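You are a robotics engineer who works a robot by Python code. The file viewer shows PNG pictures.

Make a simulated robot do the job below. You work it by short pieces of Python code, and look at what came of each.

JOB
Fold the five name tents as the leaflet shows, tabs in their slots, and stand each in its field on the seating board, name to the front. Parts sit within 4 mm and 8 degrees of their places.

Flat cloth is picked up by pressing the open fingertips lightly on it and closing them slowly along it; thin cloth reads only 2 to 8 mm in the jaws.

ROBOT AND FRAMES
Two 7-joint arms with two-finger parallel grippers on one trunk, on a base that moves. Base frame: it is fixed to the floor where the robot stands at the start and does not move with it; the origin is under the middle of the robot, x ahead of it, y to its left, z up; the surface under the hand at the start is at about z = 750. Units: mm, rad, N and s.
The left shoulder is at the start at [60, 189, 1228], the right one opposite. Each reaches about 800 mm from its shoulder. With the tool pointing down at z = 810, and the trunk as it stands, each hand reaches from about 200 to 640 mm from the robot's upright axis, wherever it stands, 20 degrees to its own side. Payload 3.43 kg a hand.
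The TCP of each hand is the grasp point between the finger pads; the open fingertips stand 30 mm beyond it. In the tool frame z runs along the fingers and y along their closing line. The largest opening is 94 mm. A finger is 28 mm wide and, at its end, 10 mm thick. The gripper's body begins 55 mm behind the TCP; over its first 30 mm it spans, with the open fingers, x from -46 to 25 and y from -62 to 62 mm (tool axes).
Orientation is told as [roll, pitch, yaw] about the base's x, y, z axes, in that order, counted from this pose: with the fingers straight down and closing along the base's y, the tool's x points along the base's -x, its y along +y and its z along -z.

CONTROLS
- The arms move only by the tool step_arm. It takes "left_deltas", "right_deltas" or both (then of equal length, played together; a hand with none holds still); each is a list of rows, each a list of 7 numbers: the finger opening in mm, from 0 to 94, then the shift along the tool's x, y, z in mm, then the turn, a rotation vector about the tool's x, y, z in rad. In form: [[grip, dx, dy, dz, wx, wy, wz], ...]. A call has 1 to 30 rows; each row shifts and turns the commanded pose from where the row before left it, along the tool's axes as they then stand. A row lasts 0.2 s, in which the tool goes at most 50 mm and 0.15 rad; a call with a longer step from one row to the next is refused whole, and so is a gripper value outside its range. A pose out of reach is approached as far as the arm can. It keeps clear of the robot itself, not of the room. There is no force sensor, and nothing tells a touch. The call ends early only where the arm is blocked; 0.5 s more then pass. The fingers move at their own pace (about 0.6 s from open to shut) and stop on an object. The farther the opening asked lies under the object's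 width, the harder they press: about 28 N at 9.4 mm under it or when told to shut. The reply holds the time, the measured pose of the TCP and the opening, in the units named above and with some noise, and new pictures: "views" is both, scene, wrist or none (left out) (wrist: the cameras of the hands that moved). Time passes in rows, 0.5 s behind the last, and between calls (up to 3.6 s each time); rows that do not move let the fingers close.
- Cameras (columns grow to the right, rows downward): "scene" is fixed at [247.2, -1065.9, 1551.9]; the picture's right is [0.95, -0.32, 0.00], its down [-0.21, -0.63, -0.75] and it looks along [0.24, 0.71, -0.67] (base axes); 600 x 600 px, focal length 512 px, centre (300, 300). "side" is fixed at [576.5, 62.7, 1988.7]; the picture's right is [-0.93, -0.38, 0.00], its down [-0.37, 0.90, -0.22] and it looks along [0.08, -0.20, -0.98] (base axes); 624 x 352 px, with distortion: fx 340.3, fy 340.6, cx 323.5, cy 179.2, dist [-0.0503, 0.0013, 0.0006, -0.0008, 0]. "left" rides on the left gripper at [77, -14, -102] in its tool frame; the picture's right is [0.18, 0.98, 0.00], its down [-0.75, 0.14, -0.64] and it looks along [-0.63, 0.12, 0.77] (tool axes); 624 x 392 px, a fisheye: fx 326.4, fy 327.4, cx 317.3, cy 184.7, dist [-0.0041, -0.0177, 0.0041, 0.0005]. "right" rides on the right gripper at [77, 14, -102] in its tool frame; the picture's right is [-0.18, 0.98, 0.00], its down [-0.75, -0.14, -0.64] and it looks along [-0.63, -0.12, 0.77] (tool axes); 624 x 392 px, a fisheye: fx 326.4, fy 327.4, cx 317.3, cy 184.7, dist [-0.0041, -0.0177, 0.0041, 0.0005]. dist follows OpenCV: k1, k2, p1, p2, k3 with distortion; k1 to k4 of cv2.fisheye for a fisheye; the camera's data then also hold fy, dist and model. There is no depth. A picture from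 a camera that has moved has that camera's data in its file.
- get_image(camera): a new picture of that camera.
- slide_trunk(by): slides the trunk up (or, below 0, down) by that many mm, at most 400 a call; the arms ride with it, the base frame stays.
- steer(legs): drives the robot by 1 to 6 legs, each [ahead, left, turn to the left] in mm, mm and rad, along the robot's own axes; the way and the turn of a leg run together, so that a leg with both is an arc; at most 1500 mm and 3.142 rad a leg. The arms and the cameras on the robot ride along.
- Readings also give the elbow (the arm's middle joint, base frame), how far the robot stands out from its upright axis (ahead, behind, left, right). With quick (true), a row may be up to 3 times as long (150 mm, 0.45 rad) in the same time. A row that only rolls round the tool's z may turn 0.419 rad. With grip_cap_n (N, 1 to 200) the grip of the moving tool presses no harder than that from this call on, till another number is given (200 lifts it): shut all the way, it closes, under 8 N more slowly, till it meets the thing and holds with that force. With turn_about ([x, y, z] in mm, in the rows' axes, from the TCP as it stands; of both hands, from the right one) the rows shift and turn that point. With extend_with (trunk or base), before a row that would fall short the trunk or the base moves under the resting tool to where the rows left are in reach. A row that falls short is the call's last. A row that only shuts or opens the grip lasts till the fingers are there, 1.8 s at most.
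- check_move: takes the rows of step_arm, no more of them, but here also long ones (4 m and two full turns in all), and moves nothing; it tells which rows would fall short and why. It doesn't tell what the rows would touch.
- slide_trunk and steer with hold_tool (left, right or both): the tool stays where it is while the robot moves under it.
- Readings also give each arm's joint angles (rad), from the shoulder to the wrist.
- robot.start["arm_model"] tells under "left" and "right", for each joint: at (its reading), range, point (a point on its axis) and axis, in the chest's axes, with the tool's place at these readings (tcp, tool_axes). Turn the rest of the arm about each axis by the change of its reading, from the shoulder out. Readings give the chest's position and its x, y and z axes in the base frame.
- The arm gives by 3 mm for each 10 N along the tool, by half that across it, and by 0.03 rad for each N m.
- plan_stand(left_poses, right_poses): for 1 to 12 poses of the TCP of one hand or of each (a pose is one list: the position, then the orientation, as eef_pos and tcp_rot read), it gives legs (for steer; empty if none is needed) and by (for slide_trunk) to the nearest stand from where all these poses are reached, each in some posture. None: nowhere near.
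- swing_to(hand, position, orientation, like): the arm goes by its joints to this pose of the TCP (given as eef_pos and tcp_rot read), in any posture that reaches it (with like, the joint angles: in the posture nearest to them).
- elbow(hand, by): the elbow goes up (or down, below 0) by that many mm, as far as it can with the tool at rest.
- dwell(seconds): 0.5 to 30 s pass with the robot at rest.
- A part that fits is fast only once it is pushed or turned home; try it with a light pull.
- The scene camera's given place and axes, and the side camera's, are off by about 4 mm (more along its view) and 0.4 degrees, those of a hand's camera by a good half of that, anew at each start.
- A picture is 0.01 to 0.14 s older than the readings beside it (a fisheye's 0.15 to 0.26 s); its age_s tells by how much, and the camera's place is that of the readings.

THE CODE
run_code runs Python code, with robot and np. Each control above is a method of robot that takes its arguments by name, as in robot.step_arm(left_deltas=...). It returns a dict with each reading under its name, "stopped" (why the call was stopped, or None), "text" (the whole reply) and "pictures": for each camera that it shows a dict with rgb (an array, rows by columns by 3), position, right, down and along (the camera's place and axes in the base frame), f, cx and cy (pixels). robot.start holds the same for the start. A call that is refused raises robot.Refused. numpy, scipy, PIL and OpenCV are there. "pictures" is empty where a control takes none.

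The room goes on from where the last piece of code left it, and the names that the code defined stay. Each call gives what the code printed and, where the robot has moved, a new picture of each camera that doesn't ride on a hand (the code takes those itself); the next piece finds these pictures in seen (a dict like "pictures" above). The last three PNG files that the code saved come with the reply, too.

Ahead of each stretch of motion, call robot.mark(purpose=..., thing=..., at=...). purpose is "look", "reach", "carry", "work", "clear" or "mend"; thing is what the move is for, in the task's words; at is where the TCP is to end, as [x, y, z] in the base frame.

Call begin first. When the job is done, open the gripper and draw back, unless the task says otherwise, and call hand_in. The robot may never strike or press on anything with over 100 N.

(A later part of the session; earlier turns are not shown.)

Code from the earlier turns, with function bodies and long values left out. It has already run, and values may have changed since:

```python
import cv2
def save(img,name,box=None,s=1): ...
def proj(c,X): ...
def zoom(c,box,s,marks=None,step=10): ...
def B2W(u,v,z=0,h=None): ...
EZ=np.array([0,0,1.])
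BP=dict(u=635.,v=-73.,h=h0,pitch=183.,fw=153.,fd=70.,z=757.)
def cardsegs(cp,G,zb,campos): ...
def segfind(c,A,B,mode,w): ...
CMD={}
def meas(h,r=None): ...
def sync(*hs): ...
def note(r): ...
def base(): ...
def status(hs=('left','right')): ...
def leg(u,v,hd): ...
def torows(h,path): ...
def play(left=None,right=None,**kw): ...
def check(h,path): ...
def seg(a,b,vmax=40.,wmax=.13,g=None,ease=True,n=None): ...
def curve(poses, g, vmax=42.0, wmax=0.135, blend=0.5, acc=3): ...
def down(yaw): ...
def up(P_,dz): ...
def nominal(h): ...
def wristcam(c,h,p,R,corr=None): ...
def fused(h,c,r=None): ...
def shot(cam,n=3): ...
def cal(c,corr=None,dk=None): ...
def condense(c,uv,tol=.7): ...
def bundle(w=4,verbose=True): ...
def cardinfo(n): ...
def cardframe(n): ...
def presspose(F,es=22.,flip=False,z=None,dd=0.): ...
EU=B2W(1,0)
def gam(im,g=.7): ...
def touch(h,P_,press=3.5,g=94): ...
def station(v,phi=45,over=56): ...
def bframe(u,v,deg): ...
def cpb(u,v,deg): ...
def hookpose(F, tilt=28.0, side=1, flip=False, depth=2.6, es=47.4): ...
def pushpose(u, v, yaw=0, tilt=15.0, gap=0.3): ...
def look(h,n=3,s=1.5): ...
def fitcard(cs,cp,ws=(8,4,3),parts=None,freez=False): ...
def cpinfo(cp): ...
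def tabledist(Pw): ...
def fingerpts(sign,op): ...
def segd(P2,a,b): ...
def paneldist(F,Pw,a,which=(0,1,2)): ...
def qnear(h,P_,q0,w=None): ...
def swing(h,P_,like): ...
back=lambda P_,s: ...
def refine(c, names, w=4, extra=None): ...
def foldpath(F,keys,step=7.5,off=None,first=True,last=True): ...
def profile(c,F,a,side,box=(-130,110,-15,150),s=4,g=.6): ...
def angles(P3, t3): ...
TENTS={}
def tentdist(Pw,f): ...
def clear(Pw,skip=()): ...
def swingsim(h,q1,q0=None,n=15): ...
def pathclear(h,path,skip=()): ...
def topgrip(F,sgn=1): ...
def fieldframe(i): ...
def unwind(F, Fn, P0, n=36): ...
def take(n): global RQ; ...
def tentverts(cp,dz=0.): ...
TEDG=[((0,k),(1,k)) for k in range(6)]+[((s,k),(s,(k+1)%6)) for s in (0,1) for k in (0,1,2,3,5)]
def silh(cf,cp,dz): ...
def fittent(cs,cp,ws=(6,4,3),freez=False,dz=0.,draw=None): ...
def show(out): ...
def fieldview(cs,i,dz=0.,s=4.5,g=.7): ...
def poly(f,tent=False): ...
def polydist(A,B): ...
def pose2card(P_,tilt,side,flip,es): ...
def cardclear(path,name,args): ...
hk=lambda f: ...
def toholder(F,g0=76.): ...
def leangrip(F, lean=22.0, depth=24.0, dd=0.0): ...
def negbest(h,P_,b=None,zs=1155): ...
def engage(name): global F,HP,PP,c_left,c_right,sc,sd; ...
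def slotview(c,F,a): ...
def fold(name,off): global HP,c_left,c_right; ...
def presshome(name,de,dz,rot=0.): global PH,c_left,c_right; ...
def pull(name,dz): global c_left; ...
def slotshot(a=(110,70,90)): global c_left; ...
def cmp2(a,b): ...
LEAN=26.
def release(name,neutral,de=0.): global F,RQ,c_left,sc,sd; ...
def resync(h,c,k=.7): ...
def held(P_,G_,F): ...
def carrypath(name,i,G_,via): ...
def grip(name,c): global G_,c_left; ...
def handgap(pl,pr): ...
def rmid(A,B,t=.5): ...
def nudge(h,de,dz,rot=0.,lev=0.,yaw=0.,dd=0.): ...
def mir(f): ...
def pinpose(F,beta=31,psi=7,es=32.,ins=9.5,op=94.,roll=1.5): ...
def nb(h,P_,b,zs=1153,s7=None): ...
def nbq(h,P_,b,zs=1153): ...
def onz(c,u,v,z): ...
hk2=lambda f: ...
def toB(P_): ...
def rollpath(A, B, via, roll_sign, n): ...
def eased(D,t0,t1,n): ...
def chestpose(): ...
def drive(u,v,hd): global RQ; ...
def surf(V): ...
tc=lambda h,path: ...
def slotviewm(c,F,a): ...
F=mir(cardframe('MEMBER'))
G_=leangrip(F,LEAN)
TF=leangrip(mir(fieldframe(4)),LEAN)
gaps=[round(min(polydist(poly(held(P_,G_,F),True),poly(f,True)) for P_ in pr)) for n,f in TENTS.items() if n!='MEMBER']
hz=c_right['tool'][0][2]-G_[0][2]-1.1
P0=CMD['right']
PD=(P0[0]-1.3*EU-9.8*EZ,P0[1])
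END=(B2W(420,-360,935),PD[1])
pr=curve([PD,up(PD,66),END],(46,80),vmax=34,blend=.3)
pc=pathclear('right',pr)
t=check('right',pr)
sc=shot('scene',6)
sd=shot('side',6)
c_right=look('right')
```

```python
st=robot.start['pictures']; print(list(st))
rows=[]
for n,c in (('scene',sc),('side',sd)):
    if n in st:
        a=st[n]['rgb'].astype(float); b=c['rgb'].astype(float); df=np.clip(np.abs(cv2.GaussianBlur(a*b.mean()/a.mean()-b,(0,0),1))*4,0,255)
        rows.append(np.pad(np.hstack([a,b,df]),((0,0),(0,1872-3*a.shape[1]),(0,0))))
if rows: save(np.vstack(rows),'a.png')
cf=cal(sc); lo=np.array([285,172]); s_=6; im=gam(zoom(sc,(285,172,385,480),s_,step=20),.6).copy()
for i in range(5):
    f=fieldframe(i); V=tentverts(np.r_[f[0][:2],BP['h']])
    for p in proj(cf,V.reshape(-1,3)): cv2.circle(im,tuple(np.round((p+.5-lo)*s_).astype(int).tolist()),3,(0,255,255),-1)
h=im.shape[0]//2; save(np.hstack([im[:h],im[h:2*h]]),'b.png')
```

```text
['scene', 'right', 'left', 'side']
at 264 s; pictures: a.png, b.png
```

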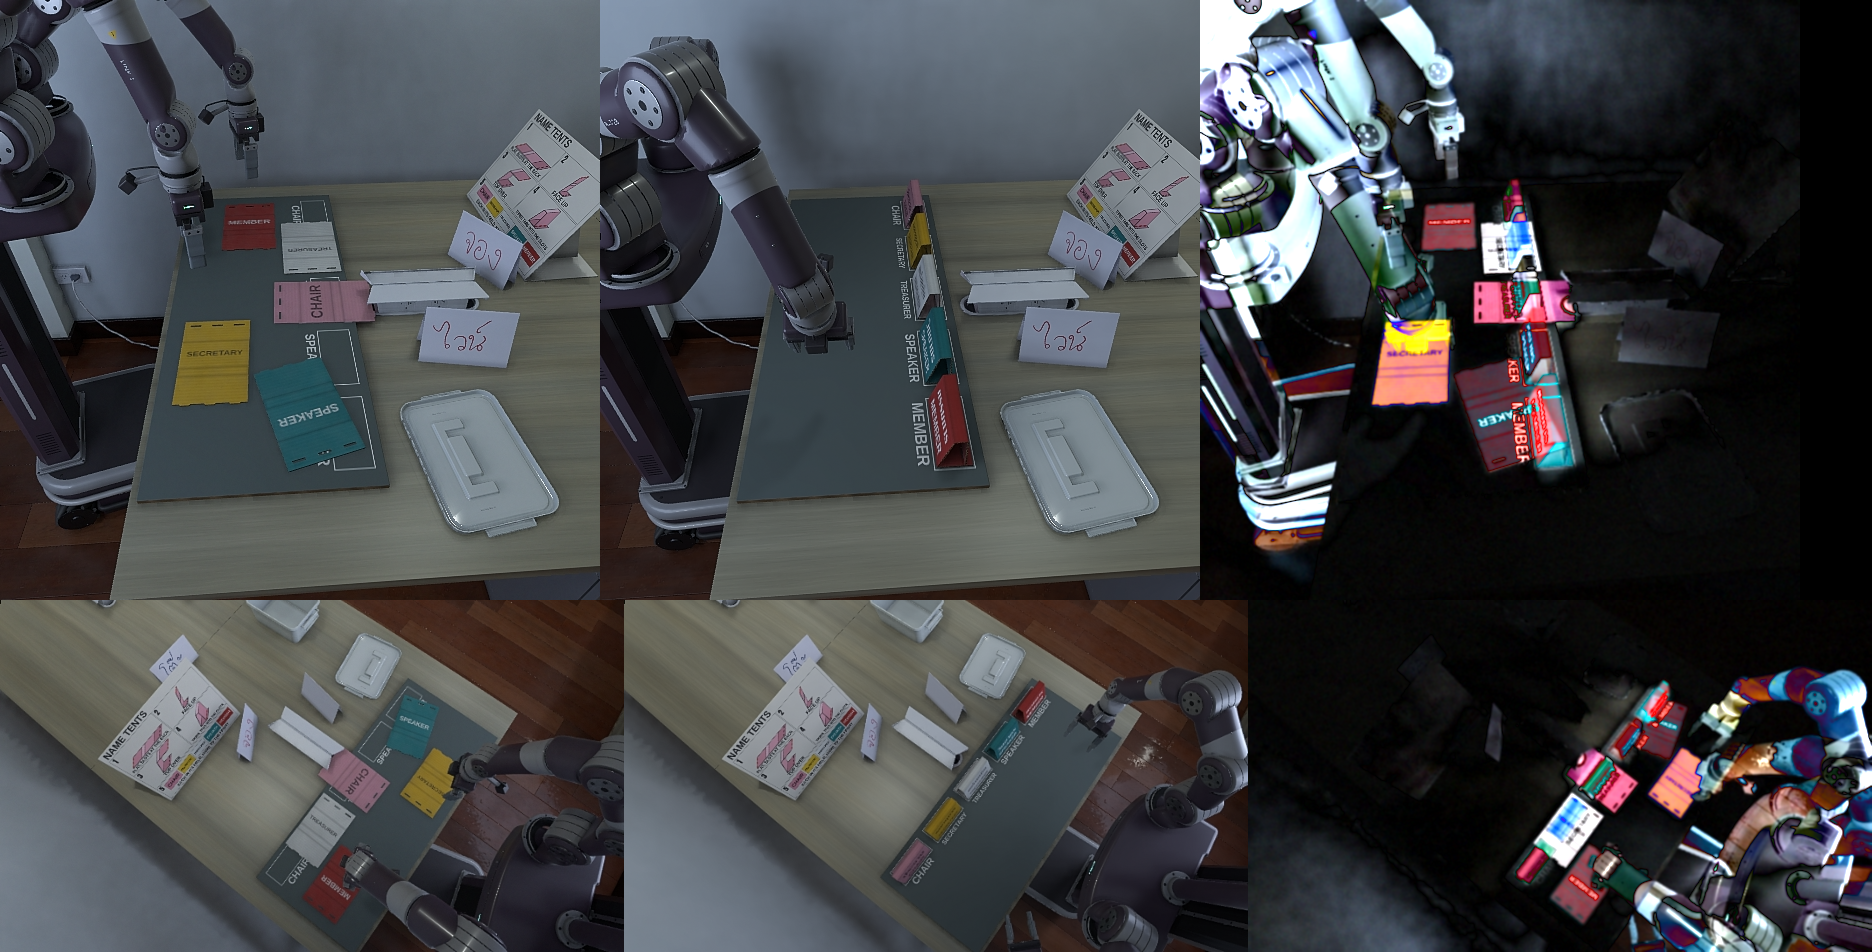

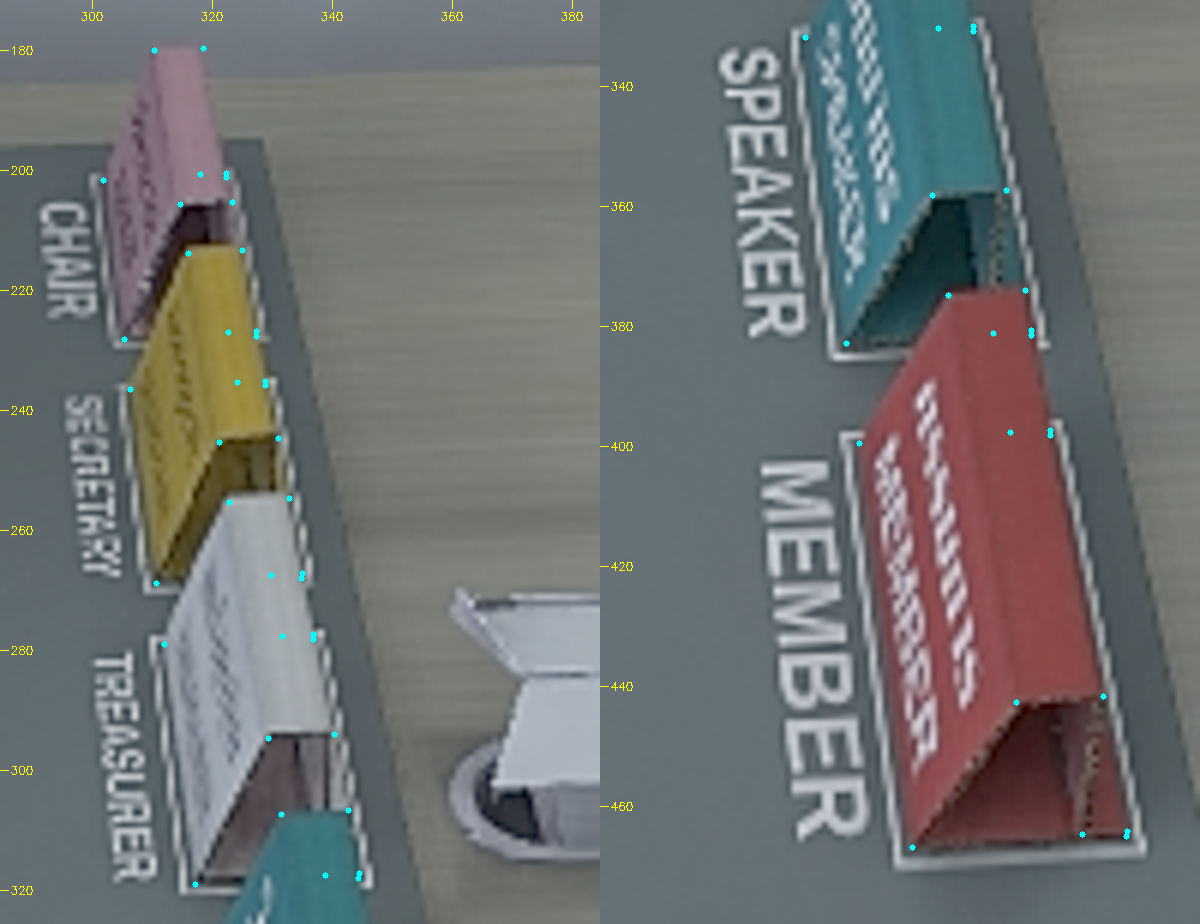

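```python
c_left=look('left',6,s=2)
save(np.vstack([fieldview([c_left],i,s=4.5) for i in (1,2)]),'a.png')
cf=cal(sd); lo=np.array([255,150]); s_=9; im=gam(zoom(sd,(255,150,375,295),s_,step=20),.6).copy()
for i in range(3):
    f=fieldframe(i); V=tentverts(np.r_[f[0][:2],BP['h']])
    for a,b in TEDG: cv2.polylines(im,[np.round((proj(cf,np.linspace(V.reshape(2,-1,3)[a] if isinstance(a,tuple) else V[a],V.reshape(2,-1,3)[b] if isinstance(b,tuple) else V[b],6))+.5-lo)*s_).astype(np.int32)],False,(0,255,255),1)
save(im,'b.png')
```

```text
left tool-cmd [-0.1  1.8 -0.8] [-3.  4.  7.]
at 264 s; pictures: left.png, a.png, b.png
```

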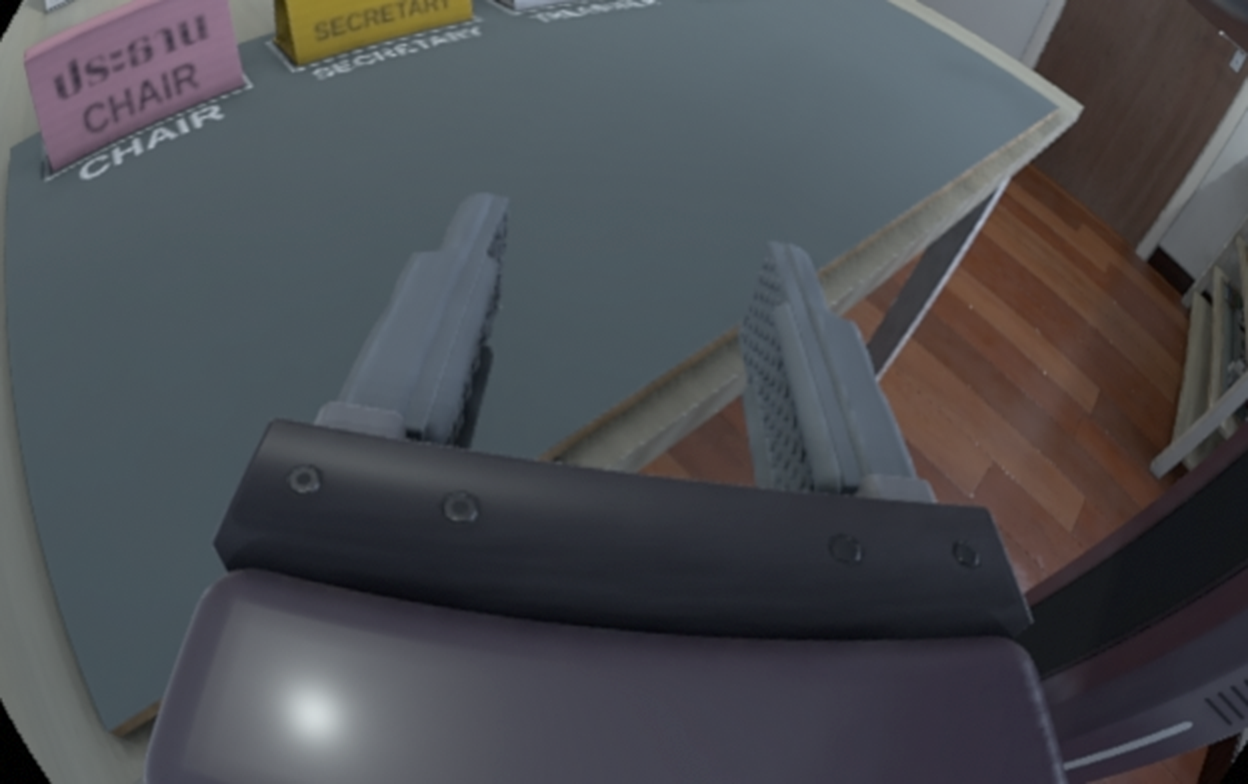

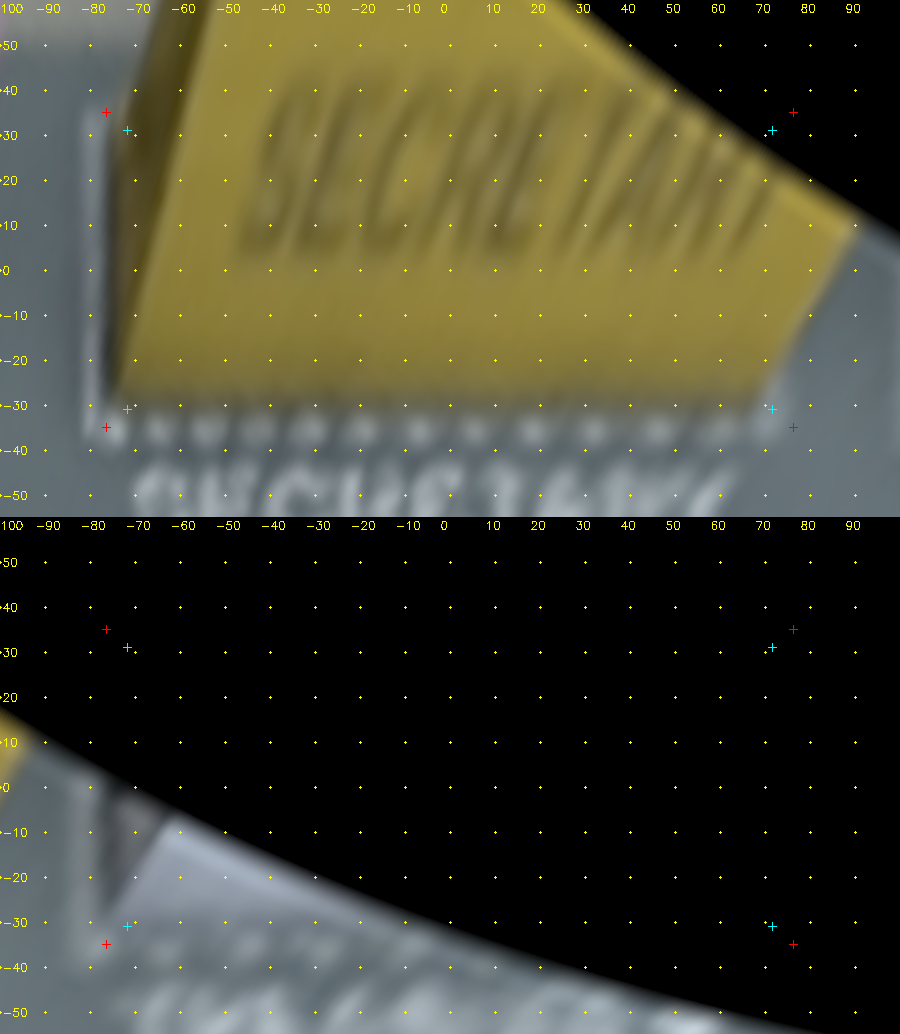

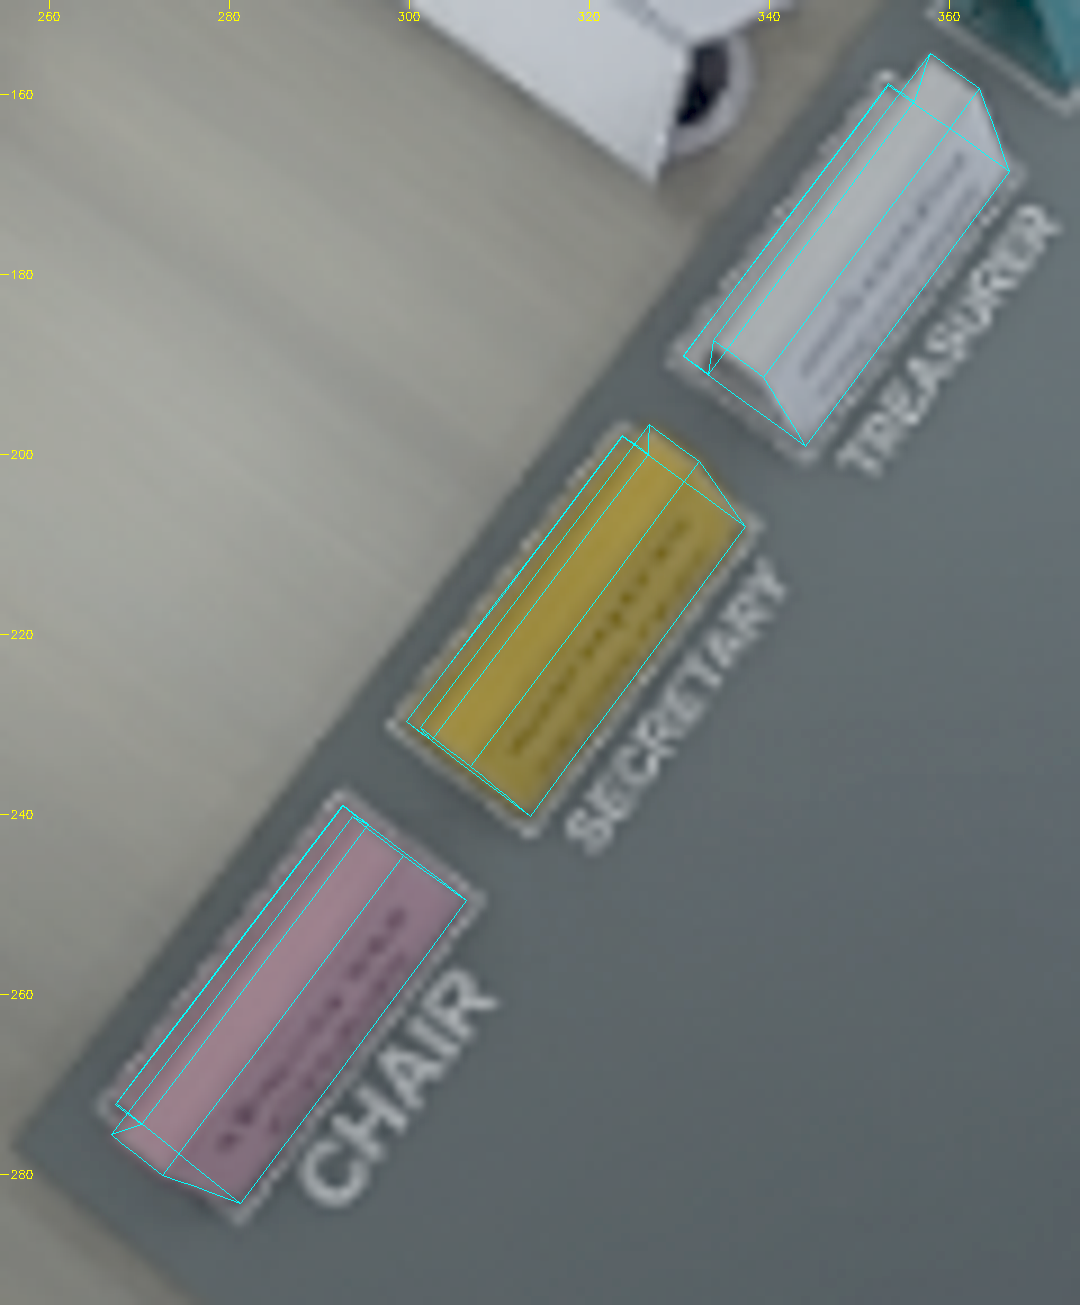

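Request:
hand_in()

```text
Handed in.
```

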